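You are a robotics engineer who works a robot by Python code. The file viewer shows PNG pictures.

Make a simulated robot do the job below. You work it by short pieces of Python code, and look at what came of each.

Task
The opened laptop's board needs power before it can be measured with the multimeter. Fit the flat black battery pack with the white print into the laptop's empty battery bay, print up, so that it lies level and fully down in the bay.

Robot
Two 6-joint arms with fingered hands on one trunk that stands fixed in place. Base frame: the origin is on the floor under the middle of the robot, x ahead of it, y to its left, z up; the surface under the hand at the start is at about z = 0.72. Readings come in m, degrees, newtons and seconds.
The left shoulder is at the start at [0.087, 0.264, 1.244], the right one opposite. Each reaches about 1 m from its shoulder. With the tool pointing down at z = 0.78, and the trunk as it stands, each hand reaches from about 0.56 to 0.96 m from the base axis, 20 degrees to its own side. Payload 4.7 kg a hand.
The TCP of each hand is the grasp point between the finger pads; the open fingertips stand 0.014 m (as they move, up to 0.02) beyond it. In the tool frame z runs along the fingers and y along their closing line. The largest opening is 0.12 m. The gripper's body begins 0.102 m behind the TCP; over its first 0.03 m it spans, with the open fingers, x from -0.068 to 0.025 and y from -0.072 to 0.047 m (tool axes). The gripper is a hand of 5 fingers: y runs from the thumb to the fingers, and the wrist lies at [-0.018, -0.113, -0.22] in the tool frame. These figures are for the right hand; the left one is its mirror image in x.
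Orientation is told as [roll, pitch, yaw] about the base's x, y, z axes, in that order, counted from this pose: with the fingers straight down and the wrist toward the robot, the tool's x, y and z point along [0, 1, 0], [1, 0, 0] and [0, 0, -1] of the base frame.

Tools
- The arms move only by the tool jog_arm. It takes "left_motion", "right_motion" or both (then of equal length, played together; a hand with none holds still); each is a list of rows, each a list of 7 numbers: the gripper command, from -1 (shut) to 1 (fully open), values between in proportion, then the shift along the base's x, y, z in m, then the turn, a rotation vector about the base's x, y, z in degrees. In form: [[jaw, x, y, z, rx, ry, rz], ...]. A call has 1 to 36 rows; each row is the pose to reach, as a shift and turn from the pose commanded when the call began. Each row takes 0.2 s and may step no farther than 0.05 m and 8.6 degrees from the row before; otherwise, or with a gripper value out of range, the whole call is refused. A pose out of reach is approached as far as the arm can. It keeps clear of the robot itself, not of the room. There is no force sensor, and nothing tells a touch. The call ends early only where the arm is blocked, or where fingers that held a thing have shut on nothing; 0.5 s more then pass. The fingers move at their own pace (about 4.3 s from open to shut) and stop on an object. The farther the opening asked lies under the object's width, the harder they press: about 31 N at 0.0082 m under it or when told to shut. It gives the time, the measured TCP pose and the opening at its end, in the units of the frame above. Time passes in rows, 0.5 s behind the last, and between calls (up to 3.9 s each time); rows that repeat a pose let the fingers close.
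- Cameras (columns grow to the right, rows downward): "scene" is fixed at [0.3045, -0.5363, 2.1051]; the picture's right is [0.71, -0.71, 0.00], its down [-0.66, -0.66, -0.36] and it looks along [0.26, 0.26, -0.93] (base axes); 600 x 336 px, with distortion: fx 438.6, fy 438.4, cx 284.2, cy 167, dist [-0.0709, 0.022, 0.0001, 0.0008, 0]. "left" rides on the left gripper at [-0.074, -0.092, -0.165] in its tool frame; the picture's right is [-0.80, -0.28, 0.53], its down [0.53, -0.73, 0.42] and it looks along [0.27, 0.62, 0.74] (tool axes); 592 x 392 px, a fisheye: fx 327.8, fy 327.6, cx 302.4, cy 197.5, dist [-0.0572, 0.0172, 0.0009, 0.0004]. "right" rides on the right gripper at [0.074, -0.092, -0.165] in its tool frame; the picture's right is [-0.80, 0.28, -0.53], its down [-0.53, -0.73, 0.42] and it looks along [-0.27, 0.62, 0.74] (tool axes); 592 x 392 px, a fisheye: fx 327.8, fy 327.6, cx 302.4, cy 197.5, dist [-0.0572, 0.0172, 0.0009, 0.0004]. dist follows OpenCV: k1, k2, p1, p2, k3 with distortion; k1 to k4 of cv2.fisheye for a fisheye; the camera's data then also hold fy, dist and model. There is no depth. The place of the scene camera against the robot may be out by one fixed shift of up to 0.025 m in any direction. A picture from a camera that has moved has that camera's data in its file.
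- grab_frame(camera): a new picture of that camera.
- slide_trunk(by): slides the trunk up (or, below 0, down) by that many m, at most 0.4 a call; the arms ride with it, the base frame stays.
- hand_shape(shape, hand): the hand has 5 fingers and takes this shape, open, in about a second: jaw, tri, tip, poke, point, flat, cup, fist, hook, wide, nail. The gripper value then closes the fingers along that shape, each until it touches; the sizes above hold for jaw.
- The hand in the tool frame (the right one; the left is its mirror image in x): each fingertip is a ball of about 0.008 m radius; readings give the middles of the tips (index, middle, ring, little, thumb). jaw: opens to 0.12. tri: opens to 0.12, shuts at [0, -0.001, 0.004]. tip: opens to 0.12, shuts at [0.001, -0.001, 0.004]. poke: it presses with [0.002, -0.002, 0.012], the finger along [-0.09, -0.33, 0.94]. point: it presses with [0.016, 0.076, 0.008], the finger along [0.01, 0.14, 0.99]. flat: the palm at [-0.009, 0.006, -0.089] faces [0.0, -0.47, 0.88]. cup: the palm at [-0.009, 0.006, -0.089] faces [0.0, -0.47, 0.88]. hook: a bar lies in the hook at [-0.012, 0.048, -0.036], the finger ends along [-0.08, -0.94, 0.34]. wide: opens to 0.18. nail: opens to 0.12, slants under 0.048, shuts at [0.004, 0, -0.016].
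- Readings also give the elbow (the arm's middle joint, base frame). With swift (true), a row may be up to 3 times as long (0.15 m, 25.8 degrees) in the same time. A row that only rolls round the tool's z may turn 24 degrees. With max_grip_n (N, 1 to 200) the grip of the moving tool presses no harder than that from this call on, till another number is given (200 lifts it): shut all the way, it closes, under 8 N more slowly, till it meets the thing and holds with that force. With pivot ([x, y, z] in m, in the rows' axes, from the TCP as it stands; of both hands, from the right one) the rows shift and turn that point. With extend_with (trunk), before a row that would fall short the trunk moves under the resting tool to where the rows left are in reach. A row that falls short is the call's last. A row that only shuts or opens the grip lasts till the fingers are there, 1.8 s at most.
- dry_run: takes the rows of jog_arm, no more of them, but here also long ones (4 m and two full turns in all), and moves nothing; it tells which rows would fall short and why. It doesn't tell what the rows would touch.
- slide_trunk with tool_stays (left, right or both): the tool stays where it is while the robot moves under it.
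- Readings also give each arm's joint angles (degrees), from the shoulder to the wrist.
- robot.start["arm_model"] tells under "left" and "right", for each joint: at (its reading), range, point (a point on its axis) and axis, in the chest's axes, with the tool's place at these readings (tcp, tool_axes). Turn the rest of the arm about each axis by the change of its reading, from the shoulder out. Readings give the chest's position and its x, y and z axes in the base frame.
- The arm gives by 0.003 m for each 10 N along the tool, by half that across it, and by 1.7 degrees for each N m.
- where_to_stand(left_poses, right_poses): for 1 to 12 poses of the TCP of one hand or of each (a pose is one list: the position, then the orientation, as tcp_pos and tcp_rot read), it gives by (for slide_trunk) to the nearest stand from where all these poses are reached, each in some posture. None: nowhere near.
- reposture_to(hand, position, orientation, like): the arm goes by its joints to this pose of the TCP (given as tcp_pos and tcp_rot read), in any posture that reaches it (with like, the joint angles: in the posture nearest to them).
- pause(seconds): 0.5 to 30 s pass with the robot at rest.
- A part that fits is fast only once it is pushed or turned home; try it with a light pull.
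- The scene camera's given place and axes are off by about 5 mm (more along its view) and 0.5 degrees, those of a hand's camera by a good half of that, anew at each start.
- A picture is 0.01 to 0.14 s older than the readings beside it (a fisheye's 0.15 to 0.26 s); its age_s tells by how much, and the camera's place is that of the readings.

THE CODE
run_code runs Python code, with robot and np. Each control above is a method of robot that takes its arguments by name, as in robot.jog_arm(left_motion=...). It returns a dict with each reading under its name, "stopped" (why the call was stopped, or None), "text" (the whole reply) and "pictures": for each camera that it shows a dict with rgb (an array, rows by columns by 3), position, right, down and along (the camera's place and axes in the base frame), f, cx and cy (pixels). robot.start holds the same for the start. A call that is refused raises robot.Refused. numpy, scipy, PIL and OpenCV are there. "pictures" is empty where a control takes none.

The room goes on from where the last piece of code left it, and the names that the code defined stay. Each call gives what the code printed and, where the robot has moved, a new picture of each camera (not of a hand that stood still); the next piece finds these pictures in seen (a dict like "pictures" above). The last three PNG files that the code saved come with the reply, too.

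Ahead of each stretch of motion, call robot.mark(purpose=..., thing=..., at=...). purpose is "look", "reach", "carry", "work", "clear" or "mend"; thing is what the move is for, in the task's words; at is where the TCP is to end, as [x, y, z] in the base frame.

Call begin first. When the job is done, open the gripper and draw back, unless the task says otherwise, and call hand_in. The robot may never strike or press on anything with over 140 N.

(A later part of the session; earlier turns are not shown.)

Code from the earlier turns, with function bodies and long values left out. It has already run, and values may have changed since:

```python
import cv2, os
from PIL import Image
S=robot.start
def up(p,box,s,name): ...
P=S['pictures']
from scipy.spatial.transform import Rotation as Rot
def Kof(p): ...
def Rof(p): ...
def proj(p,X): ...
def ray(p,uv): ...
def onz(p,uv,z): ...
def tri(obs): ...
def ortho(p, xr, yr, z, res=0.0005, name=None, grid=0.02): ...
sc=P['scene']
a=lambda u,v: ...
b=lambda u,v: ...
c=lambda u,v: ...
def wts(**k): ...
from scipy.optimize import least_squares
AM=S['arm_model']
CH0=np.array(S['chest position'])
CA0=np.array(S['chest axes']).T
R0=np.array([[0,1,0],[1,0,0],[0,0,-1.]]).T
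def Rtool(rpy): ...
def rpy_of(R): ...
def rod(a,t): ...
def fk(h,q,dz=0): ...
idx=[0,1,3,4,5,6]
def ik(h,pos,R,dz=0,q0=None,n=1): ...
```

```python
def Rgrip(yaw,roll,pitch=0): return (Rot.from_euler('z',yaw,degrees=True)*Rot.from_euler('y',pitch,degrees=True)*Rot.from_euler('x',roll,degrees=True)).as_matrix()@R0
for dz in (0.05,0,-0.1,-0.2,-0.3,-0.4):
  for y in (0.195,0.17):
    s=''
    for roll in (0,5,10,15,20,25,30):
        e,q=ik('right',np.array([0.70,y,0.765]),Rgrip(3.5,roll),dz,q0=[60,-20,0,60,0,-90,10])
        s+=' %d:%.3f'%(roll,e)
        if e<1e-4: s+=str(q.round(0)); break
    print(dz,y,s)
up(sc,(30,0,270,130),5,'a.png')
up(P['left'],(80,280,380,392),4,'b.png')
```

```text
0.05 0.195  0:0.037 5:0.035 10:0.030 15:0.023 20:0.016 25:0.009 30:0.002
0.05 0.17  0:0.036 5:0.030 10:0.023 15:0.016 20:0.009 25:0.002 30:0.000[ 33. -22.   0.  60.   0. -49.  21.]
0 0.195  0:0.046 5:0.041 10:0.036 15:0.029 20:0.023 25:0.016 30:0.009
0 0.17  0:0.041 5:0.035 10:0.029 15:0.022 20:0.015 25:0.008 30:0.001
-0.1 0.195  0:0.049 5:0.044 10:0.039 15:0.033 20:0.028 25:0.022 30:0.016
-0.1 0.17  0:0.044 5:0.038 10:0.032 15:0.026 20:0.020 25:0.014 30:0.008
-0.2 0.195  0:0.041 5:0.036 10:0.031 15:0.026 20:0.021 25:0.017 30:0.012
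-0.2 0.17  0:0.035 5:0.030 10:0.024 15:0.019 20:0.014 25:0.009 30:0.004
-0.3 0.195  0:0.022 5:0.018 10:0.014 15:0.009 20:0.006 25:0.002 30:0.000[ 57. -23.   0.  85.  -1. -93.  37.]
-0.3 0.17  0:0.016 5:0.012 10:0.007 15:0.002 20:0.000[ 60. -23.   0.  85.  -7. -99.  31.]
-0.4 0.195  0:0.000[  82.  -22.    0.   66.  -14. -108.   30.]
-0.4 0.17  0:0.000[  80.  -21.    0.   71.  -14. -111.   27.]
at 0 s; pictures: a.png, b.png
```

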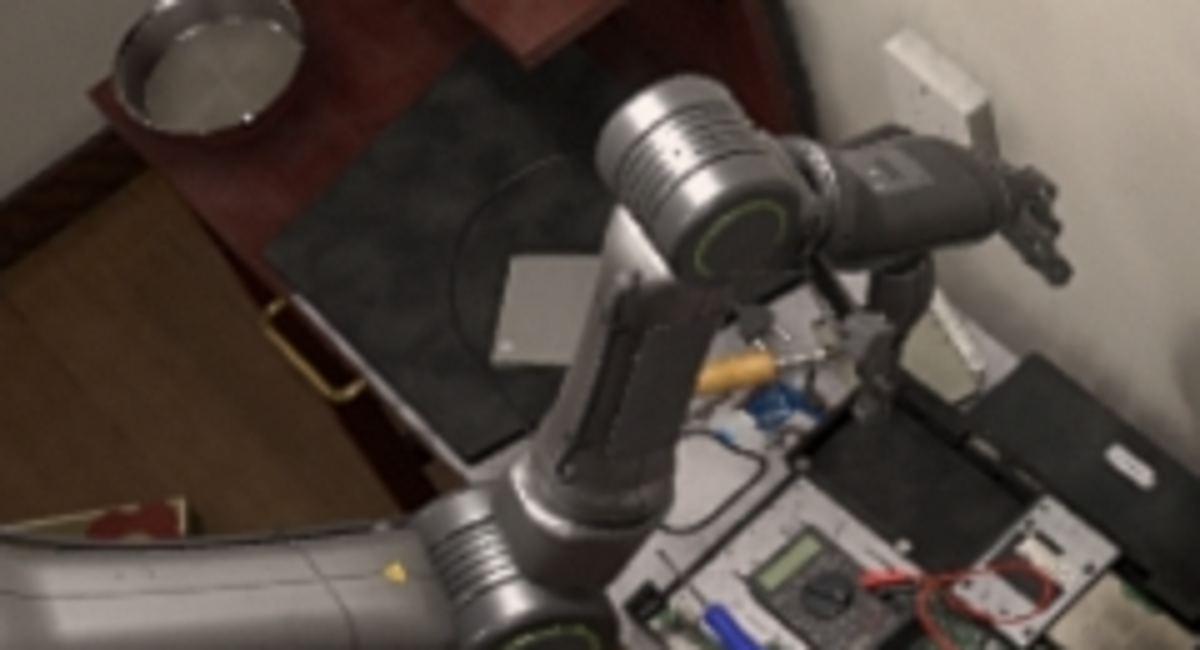

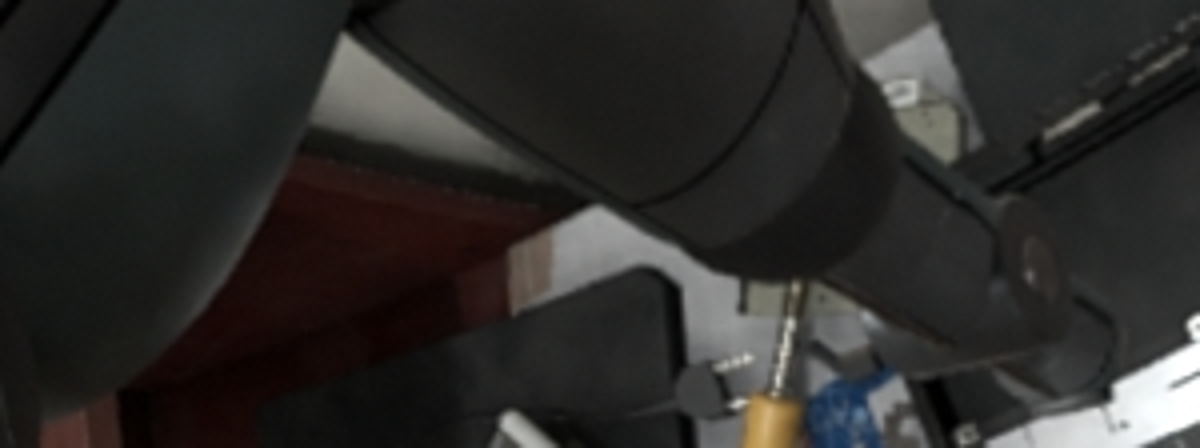

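```python
print(fk('right',[82,-22,0,66,-14,-108,30],-0.4)[2])
for dz in (0.05,0.08,0.11,0.14):
 for pitch in (-10,0,10):
  for y in (0.195,0.175):
    s=''
    for roll in (0,5,10,15,20,25,30):
        e,q=ik('right',np.array([0.70,y,0.765]),Rgrip(3.5,roll,pitch),dz,q0=[60,-20,0,60,0,-90,10])
        s+=' %d:%.3f'%(roll,e)
        if e<1e-4: s+=str(q.round(0)); break
    print(dz,pitch,y,s)
for pitch in (10,20):
 for dz in (0,-0.1,-0.2,-0.25,-0.3):
  for y in (0.195,0.175):
    s=''
    for roll in (0,5,10,15,20,25,30):
        e,q=ik('right',np.array([0.70,y,0.765]),Rgrip(3.5,roll,pitch),dz,q0=[60,-20,0,60,0,-90,10])
        s+=' %d:%.3f'%(roll,e)
        if e<1e-4: s+=str(q.round(0))+str(fk('right',q,dz)[2][3]); break
    print(dz,pitch,y,s)
```

```text
[[ 0.0698 -0.1908  0.8353]
 [ 0.0919 -0.2607  0.8536]
 [ 0.1902 -0.1874  0.8165]
 [ 0.4241 -0.0071  0.7606]
 [ 0.4908  0.0581  0.8174]
 [ 0.5883  0.1689  0.9829]
 [ 0.6214  0.1712  0.939 ]]
0.05 -10 0.195  0:0.059 5:0.055 10:0.048 15:0.039 20:0.031 25:0.022 30:0.013
0.05 -10 0.175  0:0.058 5:0.050 10:0.042 15:0.033 20:0.025 25:0.016 30:0.007
0.05 0 0.195  0:0.037 5:0.035 10:0.030 15:0.023 20:0.016 25:0.009 30:0.002
0.05 0 0.175  0:0.037 5:0.031 10:0.025 15:0.018 20:0.011 25:0.003 30:0.000[ 34. -22.   0.  59.  -0. -49.  22.]
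0.05 10 0.195  0:0.015 5:0.010 10:0.008 15:0.004 20:0.000[ 46. -23.   0.  44.  -8. -57.  32.]
0.05 10 0.175  0:0.011 5:0.009 10:0.004 15:0.000[ 46. -23.   0.  46. -12. -61.  31.]
0.08 -10 0.195  0:0.052 5:0.049 10:0.042 15:0.033 20:0.025 25:0.016 30:0.007
0.08 -10 0.175  0:0.052 5:0.044 10:0.036 15:0.027 20:0.019 25:0.010 30:0.000
0.08 0 0.195  0:0.032 5:0.026 10:0.024 15:0.018 20:0.011 25:0.004 30:0.000[ 36. -22.   0.  49.  -1. -41.  24.]
0.08 0 0.175  0:0.028 5:0.026 10:0.019 15:0.013 20:0.005 25:0.000[ 35. -23.   0.  53.  -7. -45.  24.]
0.08 10 0.195  0:0.017 5:0.006 10:0.003 15:0.000[ 51. -23.   0.  33. -12. -51.  35.]
0.08 10 0.175  0:0.006 5:0.004 10:0.000[ 50. -23.   0.  35. -16. -55.  34.]
0.11 -10 0.195  0:0.045 5:0.038 10:0.034 15:0.026 20:0.017 25:0.008 30:0.000[ 32. -23.   0.  45.  -2. -25.  18.]
0.11 -10 0.175  0:0.040 5:0.037 10:0.029 15:0.020 20:0.011 25:0.002 30:0.000[ 30. -22.   0.  49.   2. -27.  14.]
0.11 0 0.195  0:0.030 5:0.020 10:0.014 15:0.011 20:0.004 25:0.000[ 39. -23.   0.  41.  -8. -36.  29.]
0.11 0 0.175  0:0.021 5:0.019 10:0.013 15:0.006 20:0.000[ 38. -23.   0.  44. -13. -41.  29.]
0.11 10 0.195  0:0.023 5:0.012 10:0.004 15:0.000[ 58. -22.   0.  16. -11. -40.  40.]
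0.11 10 0.175  0:0.010 5:0.002 10:0.000[ 54. -22.   0.  22. -16. -46.  38.]
0.14 -10 0.195  0:0.040 5:0.030 10:0.021 15:0.016 20:0.008 25:0.000[ 36. -23.   0.  35. -16. -19.  31.]
0.14 -10 0.175  0:0.032 5:0.024 10:0.020 15:0.012 20:0.003 25:0.000[ 33. -22.   0.  41. -10. -22.  24.]
0.14 0 0.195  0:0.031 5:0.019 10:0.008 15:0.002 20:0.000[ 45. -22.   0.  27. -17. -30.  38.]
0.14 0 0.175  0:0.019 5:0.008 10:0.005 15:0.000[ 43. -23.   0.  32. -22. -35.  37.]
0.14 10 0.195  0:0.032 5:0.023 10:0.016 15:0.012 20:0.008 25:0.005 30:0.003
0.14 10 0.175  0:0.020 5:0.014 10:0.008 15:0.004 20:0.000[ 56. -19.   0.  13.  -3. -33.  35.]
0 10 0.195  0:0.019 5:0.018 10:0.014 15:0.009 20:0.004 25:0.000[ 44. -23.   0.  56.  -4. -64.  31.][ 0.3358 -0.0651  0.957 ]
0 10 0.175  0:0.019 5:0.014 10:0.009 15:0.004 20:0.000[ 44. -23.   0.  58.  -7. -68.  29.][ 0.3358 -0.0656  0.9567]
-0.1 10 0.195  0:0.025 5:0.020 10:0.016 15:0.012 20:0.007 25:0.003 30:0.000[ 46. -23.   0.  69.   0. -77.  33.][ 0.3429 -0.0634  0.8646]
-0.1 10 0.175  0:0.021 5:0.016 10:0.011 15:0.006 20:0.002 25:0.000[ 46. -22.   0.  71.  -3. -81.  31.][ 0.3458 -0.0648  0.8662]
-0.2 10 0.195  0:0.016 5:0.012 10:0.008 15:0.004 20:0.000 25:0.000[ 55. -22.   0.  74.  -1. -91.  36.][ 0.3774 -0.0516  0.8105]
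-0.2 10 0.175  0:0.012 5:0.007 10:0.003 15:0.000[ 58. -23.   0.  72.  -8. -96.  31.][ 0.3835 -0.0447  0.8248]
-0.25 10 0.195  0:0.007 5:0.004 10:0.000[  67.  -23.    0.   66.   -8. -100.   33.][ 0.403  -0.0283  0.8229]
-0.25 10 0.175  0:0.003 5:0.000[  67.  -23.    0.   66.  -12. -102.   30.][ 0.4041 -0.0287  0.8242]
-0.3 10 0.195  0:0.000[  77.  -22.    0.   58.  -11. -105.   31.][ 0.4193 -0.0137  0.8309]
-0.3 10 0.175  0:0.000[  75.  -22.    0.   62.  -11. -107.   29.][ 0.4205 -0.0222  0.8178]
0 20 0.195  0:0.005 5:0.000[ 70. -22.   0.  18.  -5. -65.  37.][ 0.413  -0.0301  1.0891]
0 20 0.175  0:0.000[ 68. -22.   0.  20.  -9. -69.  35.][ 0.4106 -0.0319  1.0818]
-0.1 20 0.195  0:0.000[ 70. -23.   0.  35.  -8. -85.  34.][ 0.4098 -0.0232  0.9928]
-0.1 20 0.175  0:0.000[ 66. -22.   0.  42. -10. -88.  31.][ 0.4052 -0.0335  0.97  ]
-0.2 20 0.195  0:0.000[ 76. -21.   0.  43.  -5. -97.  33.][ 0.4231 -0.0221  0.9245]
-0.2 20 0.175  0:0.000[  73.  -21.    0.   48.   -6. -100.   31.][ 0.4222 -0.0318  0.906 ]
-0.25 20 0.195  0:0.000[  80.  -20.    0.   44.   -2. -101.   34.][ 0.4324 -0.0222  0.9014]
-0.25 20 0.175  0:0.000[  77.  -19.    0.   49.   -3. -104.   32.][ 0.4332 -0.032   0.8833]
-0.3 20 0.195  0:0.000[  85.  -18.    0.   43.    2. -104.   35.][ 0.4412 -0.0226  0.8848]
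-0.3 20 0.175  0:0.000[  82.  -18.    0.   48.    1. -108.   33.][ 0.4437 -0.0328  0.8665]
at 0 s; pictures: none, as the robot has not moved
```

```python
def ymax(roll,pitch,dz,x=0.70,z=0.77):
    lo,hi=0.05,0.30; q=np.array([60,-15,0,50,0,-80,20.]); best=None
    for i in range(8):
        m=(lo+hi)/2; e,qq=ik('right',np.array([x,m,z]),Rgrip(3.5,roll,pitch),dz,q0=q)
        if e<1e-4 and qq[3]>14: lo=m;best=qq;q=qq
        else: hi=m
    return lo,best
for roll,pitch in ((0,0),(10,0),(15,0),(20,0),(10,4),(15,4),(20,4)):
    s=''
    for dz in (0.17,0.14,0.11,-0.3,-0.35,-0.4,-0.45,-0.5):
        y,q=ymax(roll,pitch,dz)
        s+=' | %.2f: %.3f'%(dz,y)
        if q is not None and dz<0:
            el=fk('right',q,dz)[2][3]; s+=' e(%.2f,%.2f)'%(el[0],el[2])
    print(roll,pitch,s)
L=[0.6,0.5,0.95,0,0,-30]
for pose in ([0.70,0.195,0.77,0,0,93],[0.70,0.175,0.77,15,0,3],[0.70,0.175,0.77,20,0,3],[0.70,0.175,0.77,15,4,3],[0.70,0.175,0.77,25,0,3],[0.70,0.175,0.77,30,0,3]):
    print(pose,wts(right_poses=[pose],left_poses=[L]))
```

```text
0 0  | 0.17: 0.136 | 0.14: 0.100 | 0.11: 0.078 | -0.30: 0.112 e(0.40,0.75) | -0.35: 0.159 e(0.41,0.76) | -0.40: 0.237 e(0.42,0.80) | -0.45: 0.299 e(0.40,0.87) | -0.50: 0.289 e(0.38,0.88)
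10 0  | 0.17: 0.163 | 0.14: 0.149 | 0.11: 0.125 | -0.30: 0.149 e(0.39,0.75) | -0.35: 0.195 e(0.41,0.75) | -0.40: 0.270 e(0.42,0.79) | -0.45: 0.299 e(0.42,0.81) | -0.50: 0.299 e(0.42,0.82)
15 0  | 0.17: 0.173 | 0.14: 0.176 | 0.11: 0.150 | -0.30: 0.165 e(0.39,0.75) | -0.35: 0.209 e(0.41,0.75) | -0.40: 0.280 e(0.42,0.78) | -0.45: 0.299 e(0.43,0.79) | -0.50: 0.299 e(0.43,0.79)
20 0  | 0.17: 0.180 | 0.14: 0.207 | 0.11: 0.175 | -0.30: 0.180 e(0.39,0.74) | -0.35: 0.222 e(0.41,0.74) | -0.40: 0.288 e(0.42,0.77) | -0.45: 0.299 e(0.43,0.77) | -0.50: 0.299 e(0.43,0.77)
10 4  | 0.17: 0.150 | 0.14: 0.183 | 0.11: 0.149 | -0.30: 0.183 e(0.40,0.78) | -0.35: 0.240 e(0.42,0.80) | -0.40: 0.299 e(0.42,0.84) | -0.45: 0.299 e(0.42,0.84) | -0.50: 0.299 e(0.41,0.85)
15 4  | 0.17: 0.159 | 0.14: 0.195 | 0.11: 0.173 | -0.30: 0.197 e(0.40,0.77) | -0.35: 0.253 e(0.42,0.79) | -0.40: 0.299 e(0.42,0.81) | -0.45: 0.299 e(0.43,0.81) | -0.50: 0.299 e(0.43,0.82)
20 4  | 0.17: 0.167 | 0.14: 0.203 | 0.11: 0.198 | -0.30: 0.211 e(0.40,0.77) | -0.35: 0.262 e(0.42,0.78) | -0.40: 0.299 e(0.43,0.79) | -0.45: 0.299 e(0.43,0.79) | -0.50: 0.299 e(0.44,0.79)
[0.7, 0.195, 0.77, 0, 0, 93] by: None
[0.7, 0.175, 0.77, 15, 0, 3] by: None
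[0.7, 0.175, 0.77, 20, 0, 3] by: None
[0.7, 0.175, 0.77, 15, 4, 3] by: None
[0.7, 0.175, 0.77, 25, 0, 3] by: None
[0.7, 0.175, 0.77, 30, 0, 3] by: None
at 0 s; pictures: scene
```

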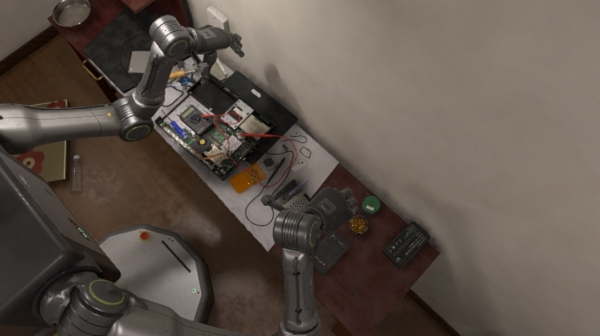

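```python
def dr(**k):
    try:
        r=robot.dry_run(**k); return r['text']
    except robot.Refused as e: return 'REF '+str(e)
rp=np.array(S['right_tcp_pos']); lp=np.array(S['left_tcp_pos'])
for tgt,rot in (([0.70,0.175,0.77],[30,0,0]),([0.70,0.10,0.77],[30,0,0]),([0.70,0.05,0.8],[0,0,0]),([0.70,0.0,0.8],[0,0,0]),([0.70,0.17,0.85],[0,0,90])):
    print(tgt,rot,dr(left_motion=[[1,-0.1,0.4,-0.05,0,0,0]]*2,right_motion=[[1,0,0,0,0,0,0],[1,*(np.array(tgt)-rp),*rot]]),'\n')
for y in (0.0,0.05,0.1,0.15):
    print(y,wts(right_poses=[[0.7,y,0.77,0,0,3]],left_poses=[L]),wts(right_poses=[[0.7,y,0.77,20,0,3]],left_poses=[L]))
print(wts(left_poses=[L]))
```

```text
[0.7, 0.175, 0.77] [30, 0, 0] left hand would fall short: row 1 (row 1: joint 5 at its end (1 is at the shoulder); short by 0.404 m and 0.0 degrees; another posture of the arm reaches the last pose; with extend_with the robot looks for a place from which the rows are in reach)
right hand would fall short: row 2 (row 2: the arm would meet the robot's body; short by 0.263 m and 13.0 degrees; the last pose is in reach with the trunk moved by -0.5 m; with extend_with the robot looks for a place from which the rows are in reach)
left fingertips at the last pose, as now bent (base frame): [[0.67, 0.489, 0.976], [0.67, 0.509, 0.975], [0.671, 0.529, 0.98], [0.669, 0.547, 1.002], [0.533, 0.496, 0.977]]
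right fingertips at the last pose, as now bent (base frame): [[0.768, 0.184, 0.772], [0.768, 0.168, 0.761], [0.769, 0.148, 0.755], [0.767, 0.121, 0.765], [0.631, 0.178, 0.769]] 

[0.7, 0.1, 0.77] [30, 0, 0] left hand would fall short: row 1 (row 1: joint 5 at its end (1 is at the shoulder); short by 0.404 m and 0.0 degrees; another posture of the arm reaches the last pose; with extend_with the robot looks for a place from which the rows are in reach)
right hand would fall short: row 2 (row 2: the arm would meet the robot's body; short by 0.17 m and 9.0 degrees; the last pose is in reach with the trunk moved by -0.35 m; with extend_with the robot looks for a place from which the rows are in reach)
left fingertips at the last pose, as now bent (base frame): [[0.67, 0.489, 0.976], [0.67, 0.509, 0.975], [0.671, 0.529, 0.98], [0.669, 0.547, 1.002], [0.533, 0.496, 0.977]]
right fingertips at the last pose, as now bent (base frame): [[0.768, 0.109, 0.772], [0.768, 0.093, 0.761], [0.769, 0.073, 0.755], [0.767, 0.046, 0.765], [0.631, 0.103, 0.769]] 

[0.7, 0.05, 0.8] [0, 0, 0] left hand would fall short: row 1 (row 1: joint 5 at its end (1 is at the shoulder); short by 0.404 m and 0.0 degrees; another posture of the arm reaches the last pose; with extend_with the robot looks for a place from which the rows are in reach)
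right hand would fall short: row 2 (row 2: joint 5 at its end (1 is at the shoulder); short by 0.405 m and 0.0 degrees; no clear posture reaches the last pose from here; it does with the tool turned by [21.0, 21.0, 0.0] degrees about the base axes; with extend_with the robot looks for a place from which the rows are in reach)
left fingertips at the last pose, as now bent (base frame): [[0.67, 0.489, 0.976], [0.67, 0.509, 0.975], [0.671, 0.529, 0.98], [0.669, 0.547, 1.002], [0.533, 0.496, 0.977]]
right fingertips at the last pose, as now bent (base frame): [[0.768, 0.058, 0.798], [0.768, 0.038, 0.797], [0.769, 0.018, 0.802], [0.767, 0.0, 0.824], [0.631, 0.051, 0.799]] 

[0.7, 0.0, 0.8] [0, 0, 0] left hand would fall short: row 1 (row 1: joint 5 at its end (1 is at the shoulder); short by 0.404 m and 0.0 degrees; another posture of the arm reaches the last pose; with extend_with the robot looks for a place from which the rows are in reach)
right hand would fall short: row 2 (row 2: the arm would meet the robot's body; short by 0.136 m and 0.0 degrees; no clear posture reaches the last pose from here; it does with the tool turned by [0.0, 30.0, 0.0] degrees about the base axes; with extend_with the robot looks for a place from which the rows are in reach)
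left fingertips at the last pose, as now bent (base frame): [[0.67, 0.489, 0.976], [0.67, 0.509, 0.975], [0.671, 0.529, 0.98], [0.669, 0.547, 1.002], [0.533, 0.496, 0.977]]
right fingertips at the last pose, as now bent (base frame): [[0.768, 0.008, 0.798], [0.768, -0.012, 0.797], [0.769, -0.032, 0.802], [0.767, -0.05, 0.824], [0.631, 0.001, 0.799]] 

[0.7, 0.17, 0.85] [0, 0, 90] left hand would fall short: row 1 (row 1: joint 5 at its end (1 is at the shoulder); short by 0.404 m and 0.0 degrees; another posture of the arm reaches the last pose; with extend_with the robot looks for a place from which the rows are in reach)
left fingertips at the last pose, as now bent (base frame): [[0.67, 0.489, 0.976], [0.67, 0.509, 0.975], [0.671, 0.529, 0.98], [0.669, 0.547, 1.002], [0.533, 0.496, 0.977]]
right fingertips at the last pose, as now bent (base frame): [[0.693, 0.239, 0.848], [0.713, 0.239, 0.847], [0.733, 0.24, 0.852], [0.751, 0.238, 0.874], [0.7, 0.102, 0.849]] 

0.0 by: None by: -0.2
0.05 by: None by: -0.3
0.1 by: None by: None
0.15 by: None by: None
by: 0.0
at 0 s; pictures: scene
```

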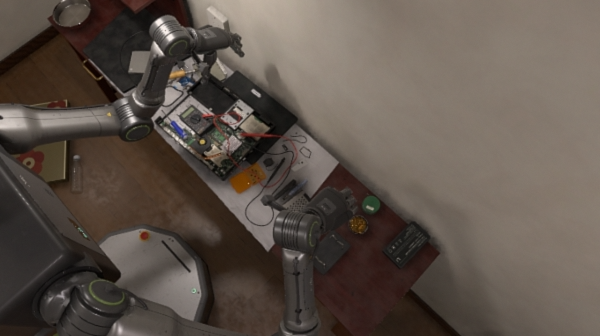

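```python
fr=[robot.grab_frame(camera='scene')['pictures']['scene'] for i in range(8)]
sc2=dict(sc); sc2['rgb']=np.mean([f['rgb'] for f in fr],0).round().astype(np.uint8)
def upg(p,box,s,name,g=0.6,marks=None):
    im=Image.fromarray(p['rgb']).crop(box); im=np.array(im.resize((im.width*s,im.height*s),Image.BICUBIC))
    im=(255*(im/255.)**g).astype(np.uint8).copy()
    if marks is not None:
        for poly,col in marks:
            q=((np.asarray(poly)-box[:2]+0.5)*s-0.5).round().astype(np.int32)
            if len(q)==1: cv2.circle(im,tuple(int(v) for v in q[0]),3,col,-1)
            else: cv2.polylines(im,[q],True,col,1,cv2.LINE_AA)
    Image.fromarray(im).save(name)
ortho(sc2,(0.6,1.1),(-1.2,-0.7),0.0,0.0005,'a.png',0.05)
ortho(P['right'],(0.45,0.9),(-0.72,0.12),0.72,0.0007,'b.png',0.05)
ortho(sc2,(0.45,0.9),(-0.72,0.12),0.72,0.0007,'c.png',0.05)
print(onz(P['left'],[(207,357),(217,352),(207,342),(228,331)],0.72))
for z in (0.9,1.0,1.1): print(onz(sc,[(135,13)],z),onz(P['left'],[(156,315)],z))
```

```text
[[0.7912 0.5183 0.72  ]
 [0.7935 0.4856 0.72  ]
 [0.8236 0.5096 0.72  ]
 [0.827  0.4431 0.72  ]]
[[0.6744 0.5691 0.9   ]] [[0.8223 0.4363 0.9   ]]
[[0.6437 0.4773 1.    ]] [[0.7502 0.2954 1.    ]]
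[[0.613  0.3856 1.1   ]] [[0.6781 0.1544 1.1   ]]
at 0 s; pictures: a.png, b.png, c.png
```

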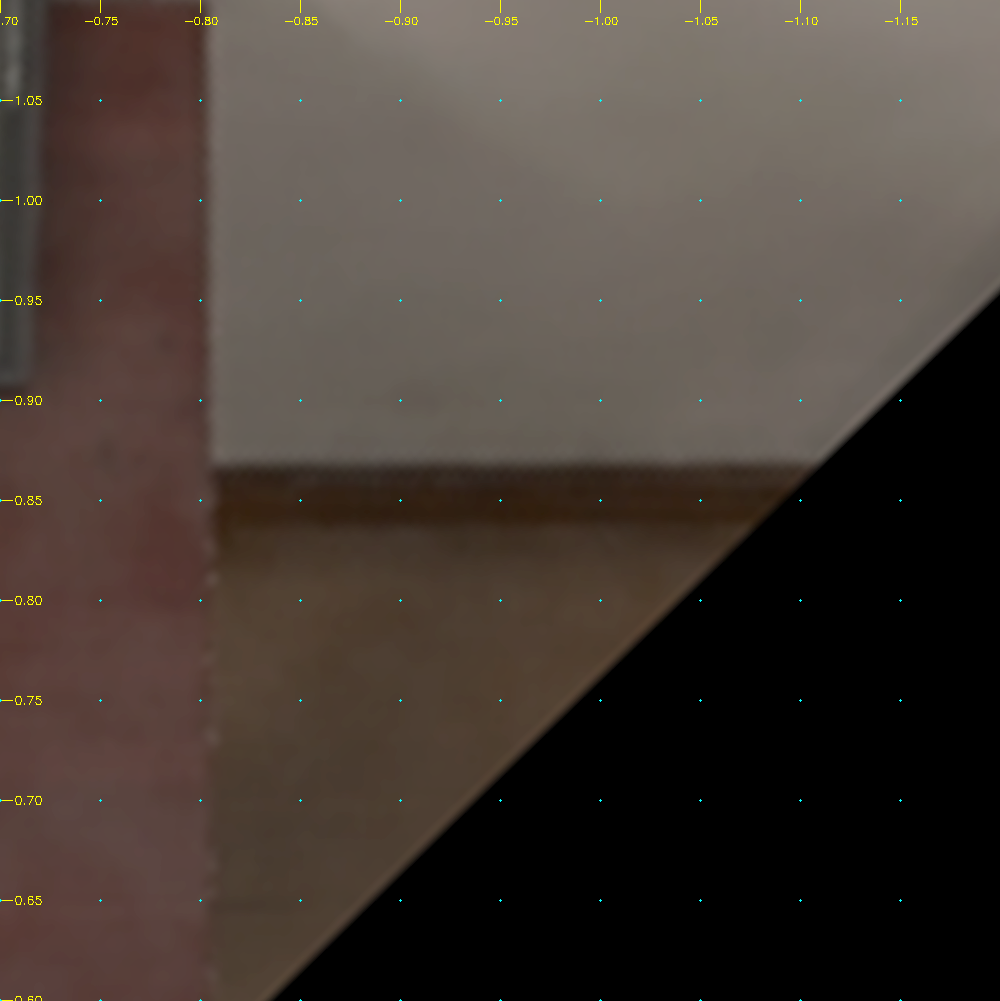

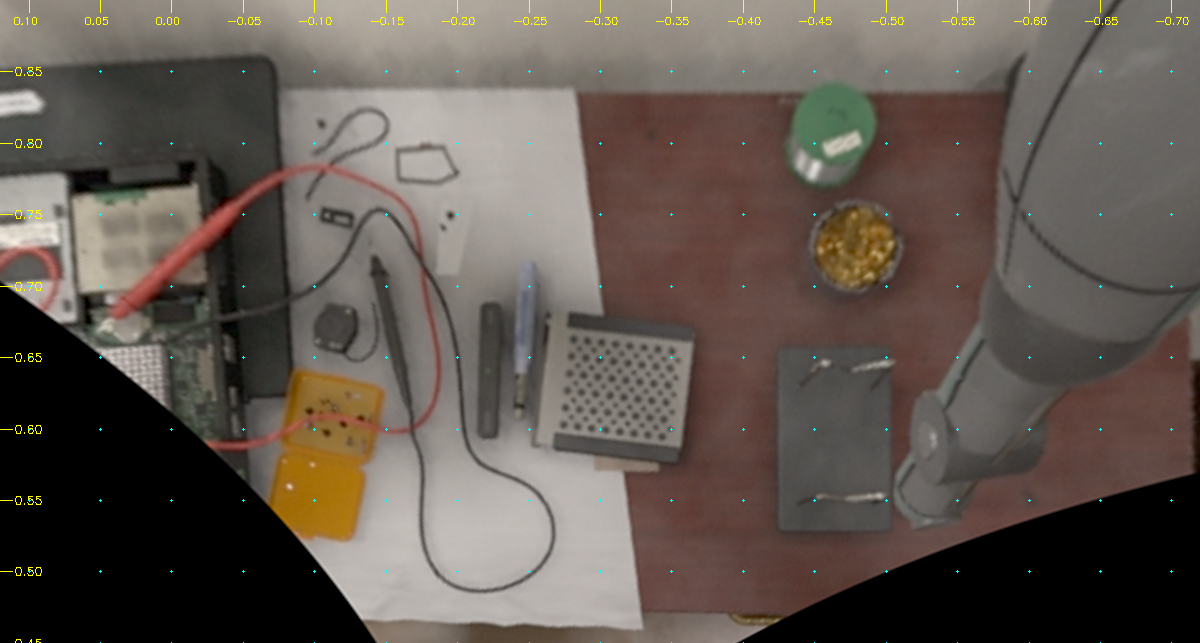

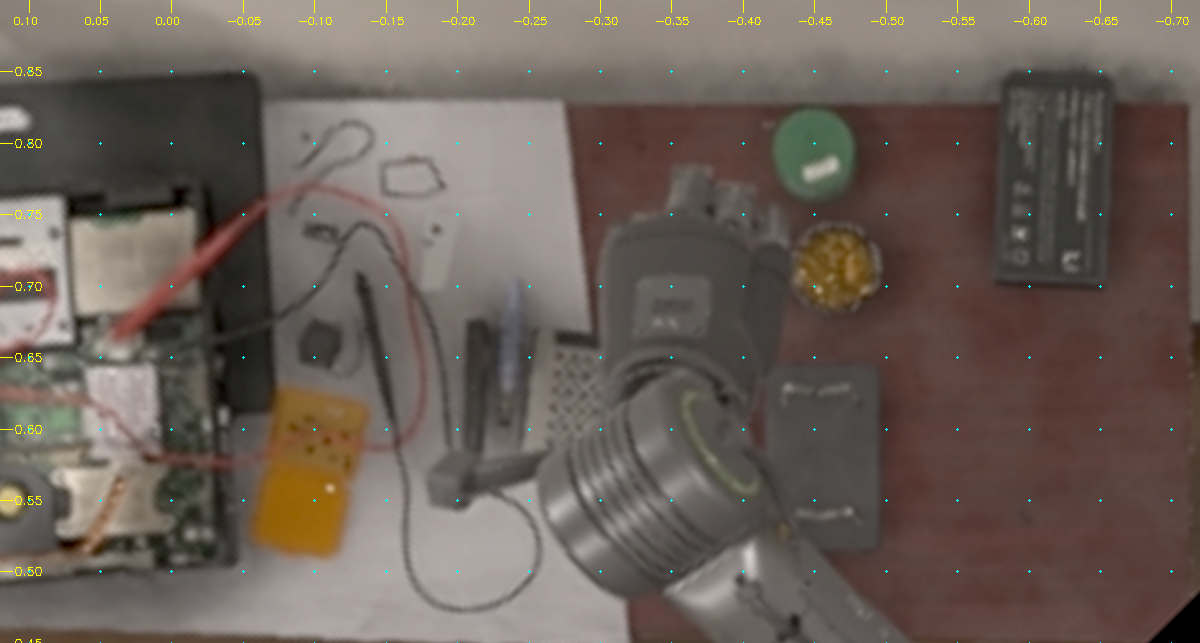

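```python
MNT={}
for h in ('left','right'):
    Rt=Rtool(S[h+'_tcp_rot']); p=P[h]
    MNT[h]=(Rt.T@(p['position']-np.array(S[h+'_tcp_pos'])), Rof(p)@Rt)
print(MNT)
def fakecam(h,pos,R):
    d=dict(P[h]); t,Rc=MNT[h]; d['position']=np.array(pos)+R@t; M=Rc@R.T; d['right'],d['down'],d['along']=M; return d
bay=np.array([[0.66,0.12,0.75],[0.745,0.125,0.75],[0.737,0.27,0.75],[0.652,0.265,0.75]])
marks=[]
for (pos,yaw),col in zip((((0.70,0.33,0.93),-25),((0.72,0.30,0.90),-20),((0.74,0.28,0.9),-45),((0.75,0.28,0.9),-70)),((255,0,0),(0,255,0),(0,0,255),(255,255,0))):
    marks.append((proj(fakecam('left',pos,Rtool([0,0,yaw])),bay),col))
    print(pos,yaw,ik('left',np.array(pos),Rtool([0,0,yaw])))
upg(P['left'],np.array((0,0,592,392)),2,'a.png',marks=marks)
```

```text
{'left': (array([-0.0742, -0.0935, -0.1662]), array([[-0.8029, -0.278 ,  0.5273],
       [ 0.5319, -0.7336,  0.4229],
       [ 0.2692,  0.62  ,  0.737 ]])), 'right': (array([ 0.0729, -0.0897, -0.1654]), array([[-0.8022,  0.2792, -0.5277],
       [-0.5337, -0.7315,  0.4243],
       [-0.2675,  0.6222,  0.7357]]))}
(0.7, 0.33, 0.93) -25 (np.float64(1.739851899631285e-14), array([ 34.6769,  30.7684,   0.    ,  98.7369,  42.2381, -93.1947,  -5.3866]))
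(0.72, 0.3, 0.9) -20 (np.float64(2.3272474581517006e-09), array([ 34.9184,  24.003 ,   0.    ,  95.9927,  32.4375, -91.5156,  -3.7586]))
(0.74, 0.28, 0.9) -45 (np.float64(1.3693679374349408e-08), array([ 40.4593,  24.9219,   0.    ,  83.2285,  47.6512, -90.5939, -28.8348]))
(0.75, 0.28, 0.9) -70 (np.float64(1.461750275000136e-08), array([ 47.4386,  25.663 ,   0.    ,  67.1696,  58.6988, -96.1828, -56.3459]))
at 0 s; pictures: a.png
```

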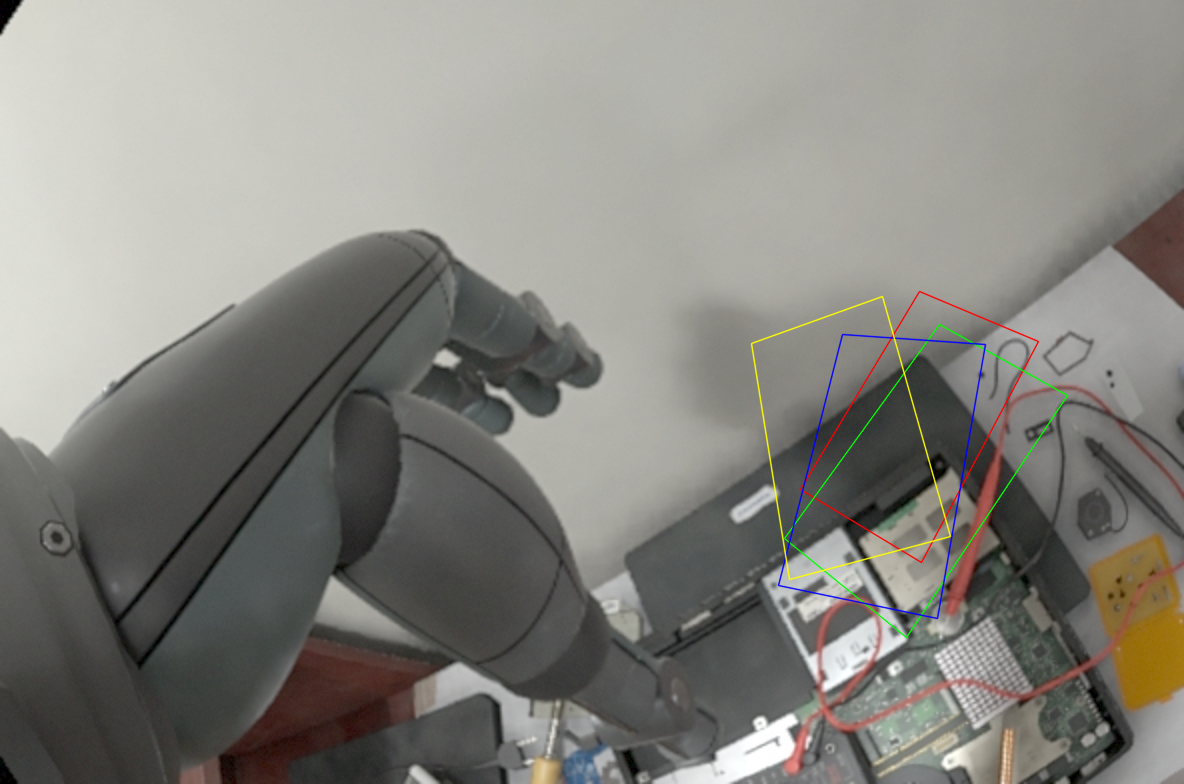

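```python
from scipy.spatial.transform import Slerp
CMD={h:[np.array(S[h+'_tcp_pos']),Rtool([0,0,0]),1.0] for h in ('left','right')}
def path(h,wps,n,ease=True):
    # wps: list of (pos,R,jaw); Bezier-like smooth curve through control polygon, ends exactly at the last
    pts=[CMD[h]]+[[np.array(w[0],float),w[1],w[2]] for w in wps]
    out=[]
    for i in range(1,n+1):
        u=i/n
        if ease: u=0.5*u+0.5*(3*u*u-2*u**3)
        c=[(p[0],Rot.from_matrix(p[1]),p[2]) for p in pts]
        while len(c)>1:
            c=[((1-u)*a_[0]+u*b_[0], Rot.from_rotvec(u*(b_[1]*a_[1].inv()).as_rotvec())*a_[1], (1-u)*a_[2]+u*b_[2]) for a_,b_ in zip(c[:-1],c[1:])]
        out.append([c[0][0],c[0][1].as_matrix(),c[0][2]])
    return out
def rows(h,poses,base=None):
    p0,Rb,_=base or CMD[h]
    return [[float(np.clip(j,-1,1)),*map(float,p-p0),*map(float,Rot.from_matrix(R@Rb.T).as_rotvec(degrees=True))] for p,R,j in poses]
LAST=S
def go(left=None,right=None,**k):
    global LAST
    a_={}
    if left: a_['left_motion']=rows('left',left)
    if right: a_['right_motion']=rows('right',right)
    r=robot.jog_arm(**a_,**k); LAST=r
    for h,ps in (('left',left),('right',right)):
        if ps:
            CMD[h]=list(ps[-1])
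            print(h,'cmd',CMD[h][0],rpy_of(CMD[h][1]).round(1),'got',r[h+'_tcp_pos'],r[h+'_tcp_rot'],'gap',r[h+'_finger_gap'],'q',r[h+'_joint angles'])
    print('stopped',r['stopped'],'t',r['t'])
    return r
pl=path('left',[((0.70,0.15,0.95),Rtool([0,0,-10]),1),((0.70,0.28,0.91),Rtool([0,0,-45]),1)],11)
t=dr(left_motion=rows('left',pl)); print(t)
if 'fall short' not in t:
    robot.mark(purpose='look',thing="the laptop's empty battery bay",at=[0.70,0.28,0.91])
    r=go(left=pl); print(r['text'])
```

```text
every row is in reach
left fingertips at the last pose, as now bent (base frame): [[0.741, 0.228, 0.907], [0.755, 0.242, 0.906], [0.77, 0.255, 0.911], [0.781, 0.269, 0.933], [0.649, 0.33, 0.908]]
left cmd [0.7  0.28 0.91] [  0.   0. -45.] got [0.6982, 0.2804, 0.9111] [0.0, 0.1, -45.0] gap 0.1198 q [36.1, 26.7, 0.0, 94.5, 49.6, -94.6, -23.3]
stopped None t 3.4
t: 3.4
left_tcp_pos: [0.6982, 0.2804, 0.9111]
left_tcp_rot: [0.0, 0.1, -45.0]
left_finger_gap: 0.1198
left_shape: jaw
left_fingertips: [[-0.0073, 0.0688, 0.0042], [0.0132, 0.0676, 0.0049], [0.0327, 0.0685, 0.0002], [0.0511, 0.0667, -0.0218], [-0.0005, -0.0692, 0.0034]]
left_joint angles: [36.1, 26.7, 0.0, 94.5, 49.6, -94.6, -23.3]
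left_elbow: [0.357, 0.4293, 0.9541]
right_tcp_pos: [0.5819, -0.4053, 1.0284]
right_tcp_rot: [0.1, 0.1, 0.0]
right_finger_gap: 0.1196
right_shape: jaw
right_fingertips: [[0.0077, 0.0681, 0.0049], [-0.0125, 0.0676, 0.0055], [-0.0336, 0.0689, 0.0005], [-0.0509, 0.0673, -0.022], [-0.0002, -0.0691, 0.0032]]
right_joint angles: [29.1, 52.5, 0.0, 125.3, 50.4, -104.3, 35.2]
right_elbow: [0.2781, -0.589, 1.0356]
left joints allow a turn about the tool's z of: [60.0, -100.0]
trunk travel left (down, up): [-0.713, 0.227]
chest position: [0.0056, -0.0014, 1.2366]
chest axes: [[1.0, 0.0001, -0.0042], [-0.0001, 1.0, 0.0006], [0.0042, -0.0006, 1.0]]
at 3 s; pictures: scene, left
```

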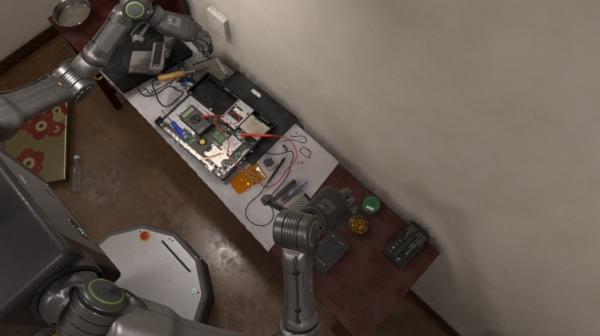

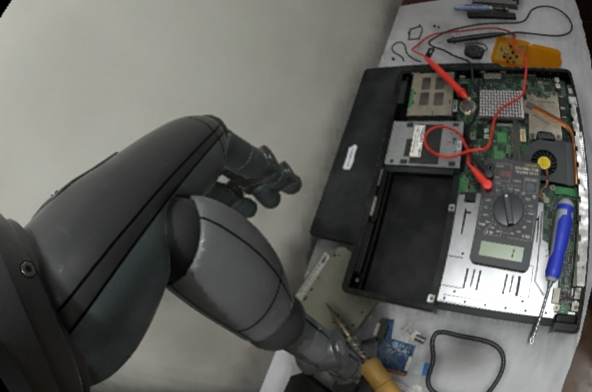

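```python
def avg(cam,n=6):
    fr=[robot.grab_frame(camera=cam)['pictures'][cam] for i in range(n)]
    d=dict(fr[-1]); d['rgb']=np.mean([f['rgb'] for f in fr],0).round().astype(np.uint8); return d
L0=P['left']; R0c=avg('right'); L1=avg('left'); SC1=avg('scene')
print(L1['position'],np.abs(L1['rgb'].astype(int)-seen['left']['rgb']).mean())
upg(L1,np.array((330,140,490,325)),6,'a.png',0.5)
upg(L0,np.array((295,255,435,392)),8,'b.png',0.5)
upg(SC1,np.array((175,62,260,135)),12,'c.png',0.5)
```

```text
[0.582  0.2936 1.0768] 0.6604083356315499
at 3 s; pictures: a.png, b.png, c.png
```

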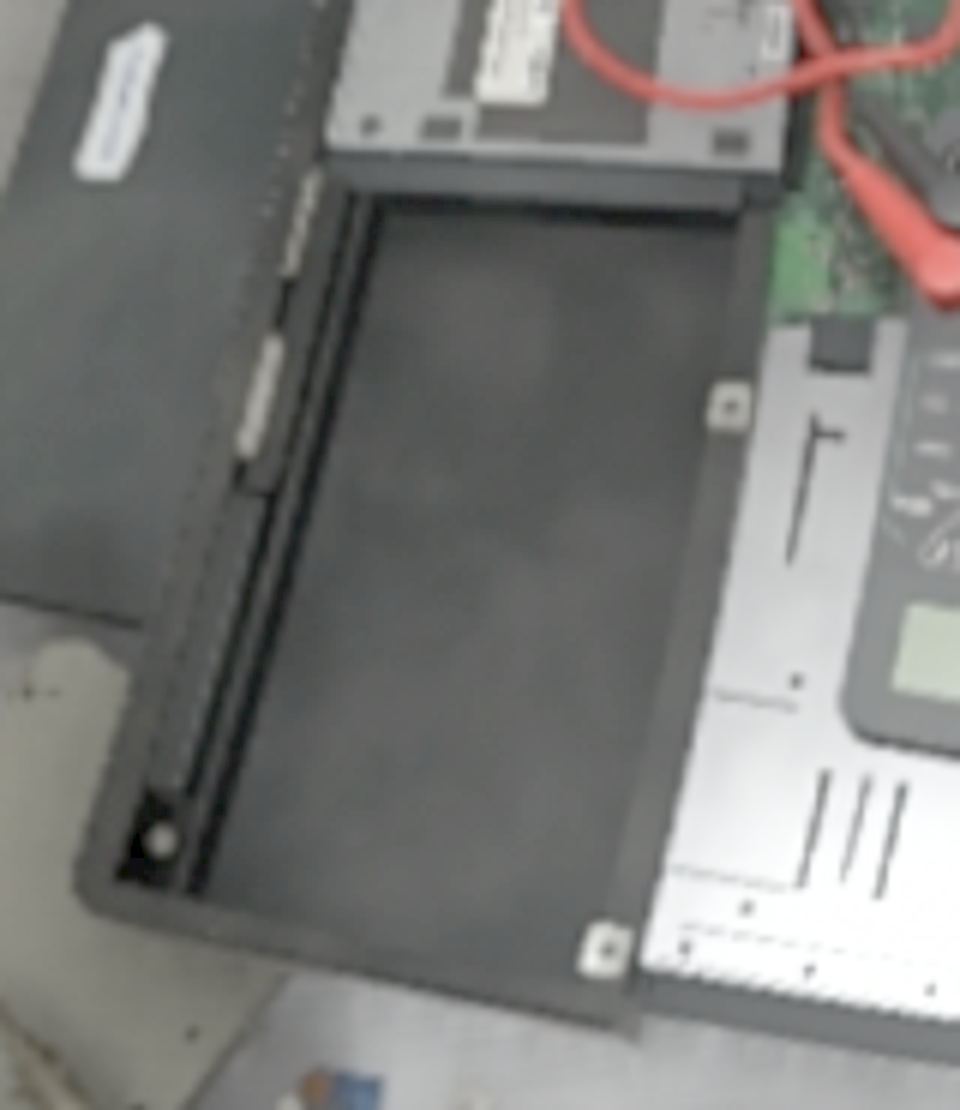

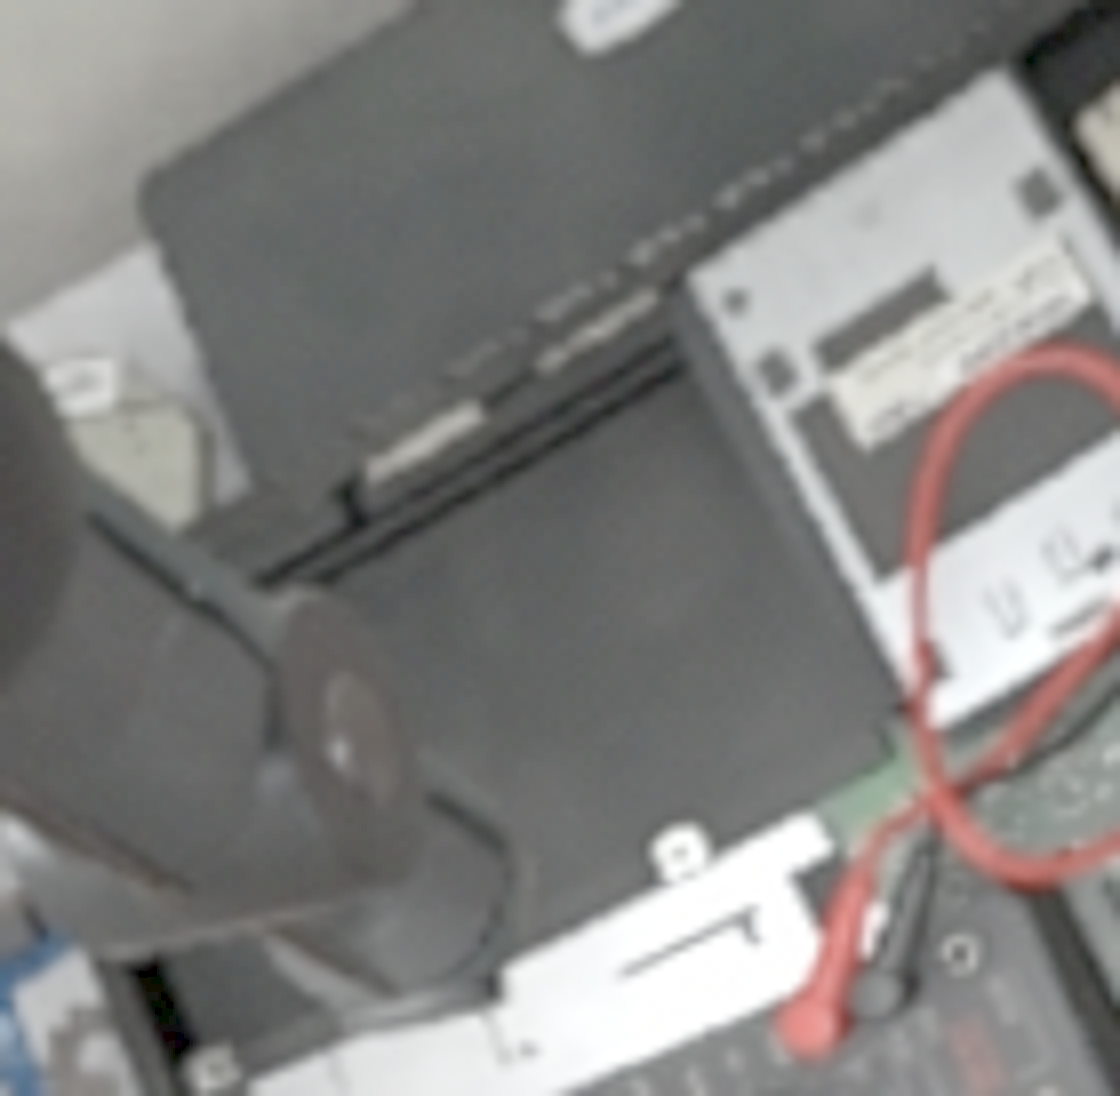

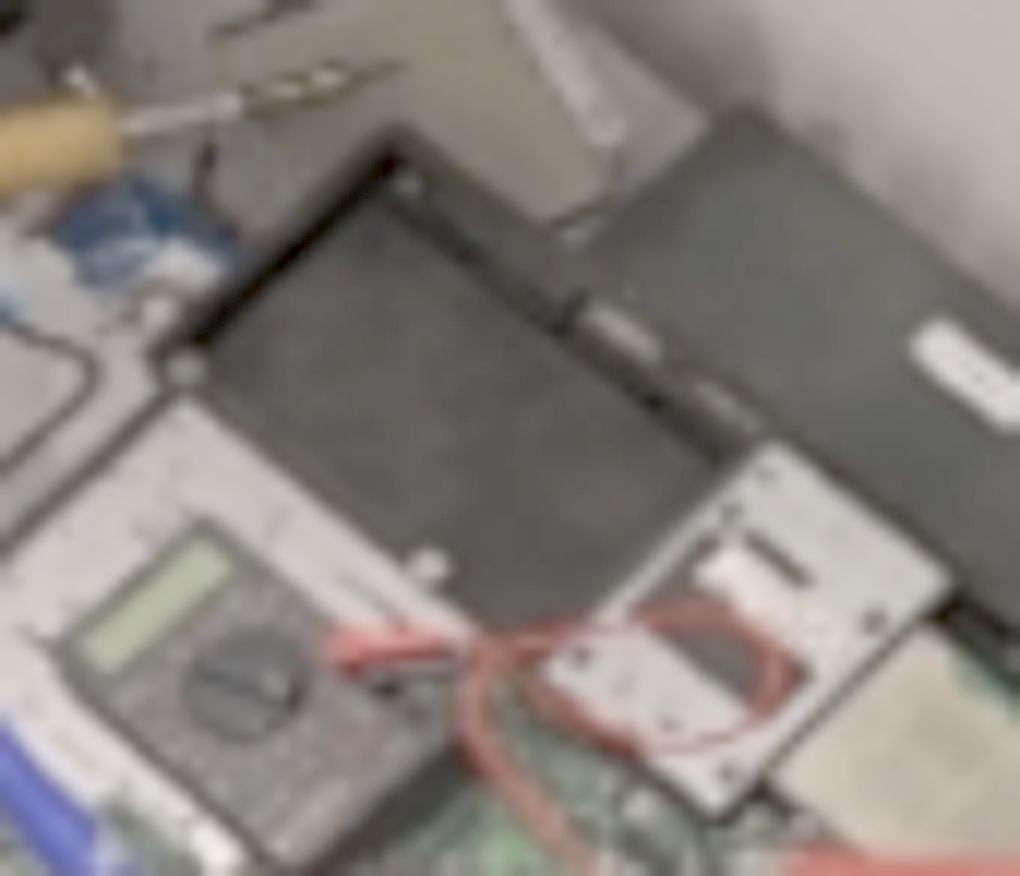

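```python
def gray(p):
    if 'g' not in p: p['g']=np.sqrt(cv2.cvtColor(p['rgb'],cv2.COLOR_RGB2GRAY).astype(np.float32)/255)
    return p['g']
def patch(p,X,half,res):
    o=np.arange(-half,half+1)*res; Y,Xx=np.meshgrid(o,o)
    uv=proj(p,np.c_[X[0]+Xx.ravel(),X[1]+Y.ravel(),np.full(Xx.size,X[2])]).astype(np.float32)
    H,W=gray(p).shape
    if uv.min()<0 or uv[:,0].max()>W-1 or uv[:,1].max()>H-1: return None
    return cv2.remap(gray(p),uv[:,0].reshape(Y.shape),uv[:,1].reshape(Y.shape),cv2.INTER_CUBIC)
def match(ref,p,X,half=12,res=0.0007,srch=12,blur=0):
    t=patch(ref,X,half,res); s=patch(p,X,half+srch,res)
    if t is None or s is None: return None
    if blur: t=cv2.GaussianBlur(t,(0,0),blur)
    m=cv2.matchTemplate(s,t,cv2.TM_CCOEFF_NORMED); i,j=np.unravel_index(m.argmax(),m.shape)
    if i in (0,2*srch) or j in (0,2*srch): return None
    g_=np.array([m[i+1,j]-m[i-1,j],m[i,j+1]-m[i,j-1]])/2
    hxy=(m[i+1,j+1]+m[i-1,j-1]-m[i+1,j-1]-m[i-1,j+1])/4
    Hs=np.array([[m[i+1,j]+m[i-1,j]-2*m[i,j],hxy],[hxy,m[i,j+1]+m[i,j-1]-2*m[i,j]]])
    ev=np.linalg.eigvalsh(-Hs)
    if ev[0]<0.15*ev[1]: return None
    d=-np.linalg.solve(Hs,g_)
    return m[i,j],proj(p,X+[(i+d[0]-srch)*res,(j+d[1]-srch)*res,0])[0]
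VIEWS={'L0':(L0,'left'),'L1':(L1,'left'),'R0':(R0c,'right'),'SC':(SC1,'scene')}
def feats(ref,mask,n=150):
    g8=(gray(ref)*255).astype(np.uint8)
    return cv2.goodFeaturesToTrack(g8,n,0.02,7,mask=mask).reshape(-1,2)
TR=[]
mask=np.zeros((392,592),np.uint8); mask[0:330,335:590]=255
for uv in feats(L1,mask,220):
    best=None
    for z in np.arange(0.72,0.80,0.01):
        X=onz(L1,uv,z)[0]; m=match(L1,L0,X,srch=8,blur=0.6)
        if m and (best is None or m[0]>best[0]): best=m
    if best and best[0]>0.88:
        X,_=tri([(L1,uv),(L0,best[1])]); o={'L1':uv,'L0':best[1]}
        X=onz(L1,uv,X[2])[0]
        m=match(L1,R0c,X,srch=14,blur=1.2)
        if m and m[0]>0.85:o['R0']=m[1]
        m=match(L1,SC1,X,half=14,res=0.001,srch=22,blur=2)
        if m and m[0]>0.88:o['SC']=m[1]
        TR.append(o)
mask=np.zeros((392,592),np.uint8); mask[90:380,20:290]=255
for uv in feats(R0c,mask,120):
    X=onz(R0c,uv,0.725)[0]; o={'R0':uv}
    for k in ('L0','L1'):
        m=match(R0c,VIEWS[k][0],X,res=0.001,srch=12)
        if m and m[0]>0.85:o[k]=m[1]
    m=match(R0c,SC1,X,half=16,res=0.001,srch=22,blur=1.5)
    if m and m[0]>0.88:o['SC']=m[1]
    if len(o)>1: TR.append(o)
print(len(TR),{k:sum(k in o for o in TR) for k in VIEWS})
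def corr(p,e):
    d=dict(p); M=Rof(p); u,_,vt=np.linalg.svd(M); M=u@vt
    d['position']=p['position']+M.T@e[:3]; d['right'],d['down'],d['along']=Rot.from_rotvec(e[3:]).as_matrix()@M; return d
def BA(TR,VIEWS):
    keys=list(VIEWS); cams=['left','right','scene']
    sig=np.r_[[0.003]*3,[0.005]*3,[0.003]*3,[0.005]*3,[0.015]*3,[0.009]*3,np.tile(np.r_[[0.0006]*3,[0.001]*3],len(keys))]
    ob={k:(np.array([i for i,o in enumerate(TR) if k in o],int),np.array([o[k] for o in TR if k in o],float)) for k in keys}
    def cv(x):
        e=(x*sig).reshape(-1,6); return {k:corr(VIEWS[k][0],e[cams.index(VIEWS[k][1])]+e[3+i]) for i,k in enumerate(keys)}
    def pts(V):
        A=np.zeros((len(TR),3,3));B=np.zeros((len(TR),3))
        for k in keys:
            i,uv=ob[k]
            if len(i)==0: continue
            d=ray(V[k],uv); w=(V[k]['f']*d[:,2]/(V[k]['position'][2]-0.74))**2
            M=(np.eye(3)-d[:,:,None]*d[:,None,:])*w[:,None,None]; A[i]+=M;B[i]+=M@V[k]['position']
        return np.linalg.solve(A,B[:,:,None])[:,:,0]
    def f(x):
        V=cv(x);X=pts(V); r=np.concatenate([(proj(V[k],X[ob[k][0]])-ob[k][1]).ravel()/0.3 for k in keys if len(ob[k][0])])
        r=np.sign(r)*np.sqrt(2*(np.sqrt(1+r*r)-1)) if not hard else np.sign(r)*np.sqrt(np.log1p(r*r))
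        return np.r_[r,x]
    hard=False; s=least_squares(f,np.zeros(len(sig)),max_nfev=25); hard=True; s=least_squares(f,s.x,max_nfev=25)
    V=cv(s.x);X=pts(V);e=(s.x*sig).reshape(-1,6)
    print({k:round(float(np.median(np.linalg.norm(proj(V[k],X[ob[k][0]])-ob[k][1],axis=1))),2) for k in keys if len(ob[k][0])}); print(e)
    return V,X,dict(zip(cams,e[:3]))
V,XX,ERR=BA(TR,VIEWS)
def showpts(k,box,s,name):
    im=np.array(Image.fromarray(V[k]['rgb']).crop(box).resize(((box[2]-box[0])*s,(box[3]-box[1])*s),Image.BICUBIC)); im=(255*(im/255.)**0.7).astype(np.uint8).copy()
    for o,X in zip(TR,XX):
        if k in o and max(np.linalg.norm(proj(V[kk],X)[0]-o[kk]) for kk in o)<1.0:
            q=tuple(int(v) for v in (np.array(o[k])-box[:2]+.5)*s); cv2.circle(im,q,2,(255,0,255),-1); cv2.putText(im,'%.0f'%(X[2]*1000),q,0,0.45,(255,255,0),1)
    Image.fromarray(im).save(name)
showpts('L1',(310,0,592,340),4,'a.png')
```

```text
97 {'L0': 64, 'L1': 60, 'R0': 69, 'SC': 75}
{'L0': 0.11, 'L1': 0.09, 'R0': 0.1, 'SC': 0.13}
[[ 0.0013 -0.0001 -0.0007  0.0042 -0.005   0.0029]
 [-0.0001  0.0011 -0.0015  0.     -0.0038  0.0002]
 [ 0.0092  0.0013  0.0147  0.0004 -0.0045  0.0017]
 [ 0.0002 -0.      0.0002 -0.0002 -0.0003  0.0001]
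 [-0.0001  0.     -0.0002  0.0003  0.0001  0.0001]
 [-0.      0.     -0.0001  0.     -0.0002  0.    ]
 [ 0.      0.      0.      0.     -0.0001  0.    ]]
at 3 s; pictures: a.png
```

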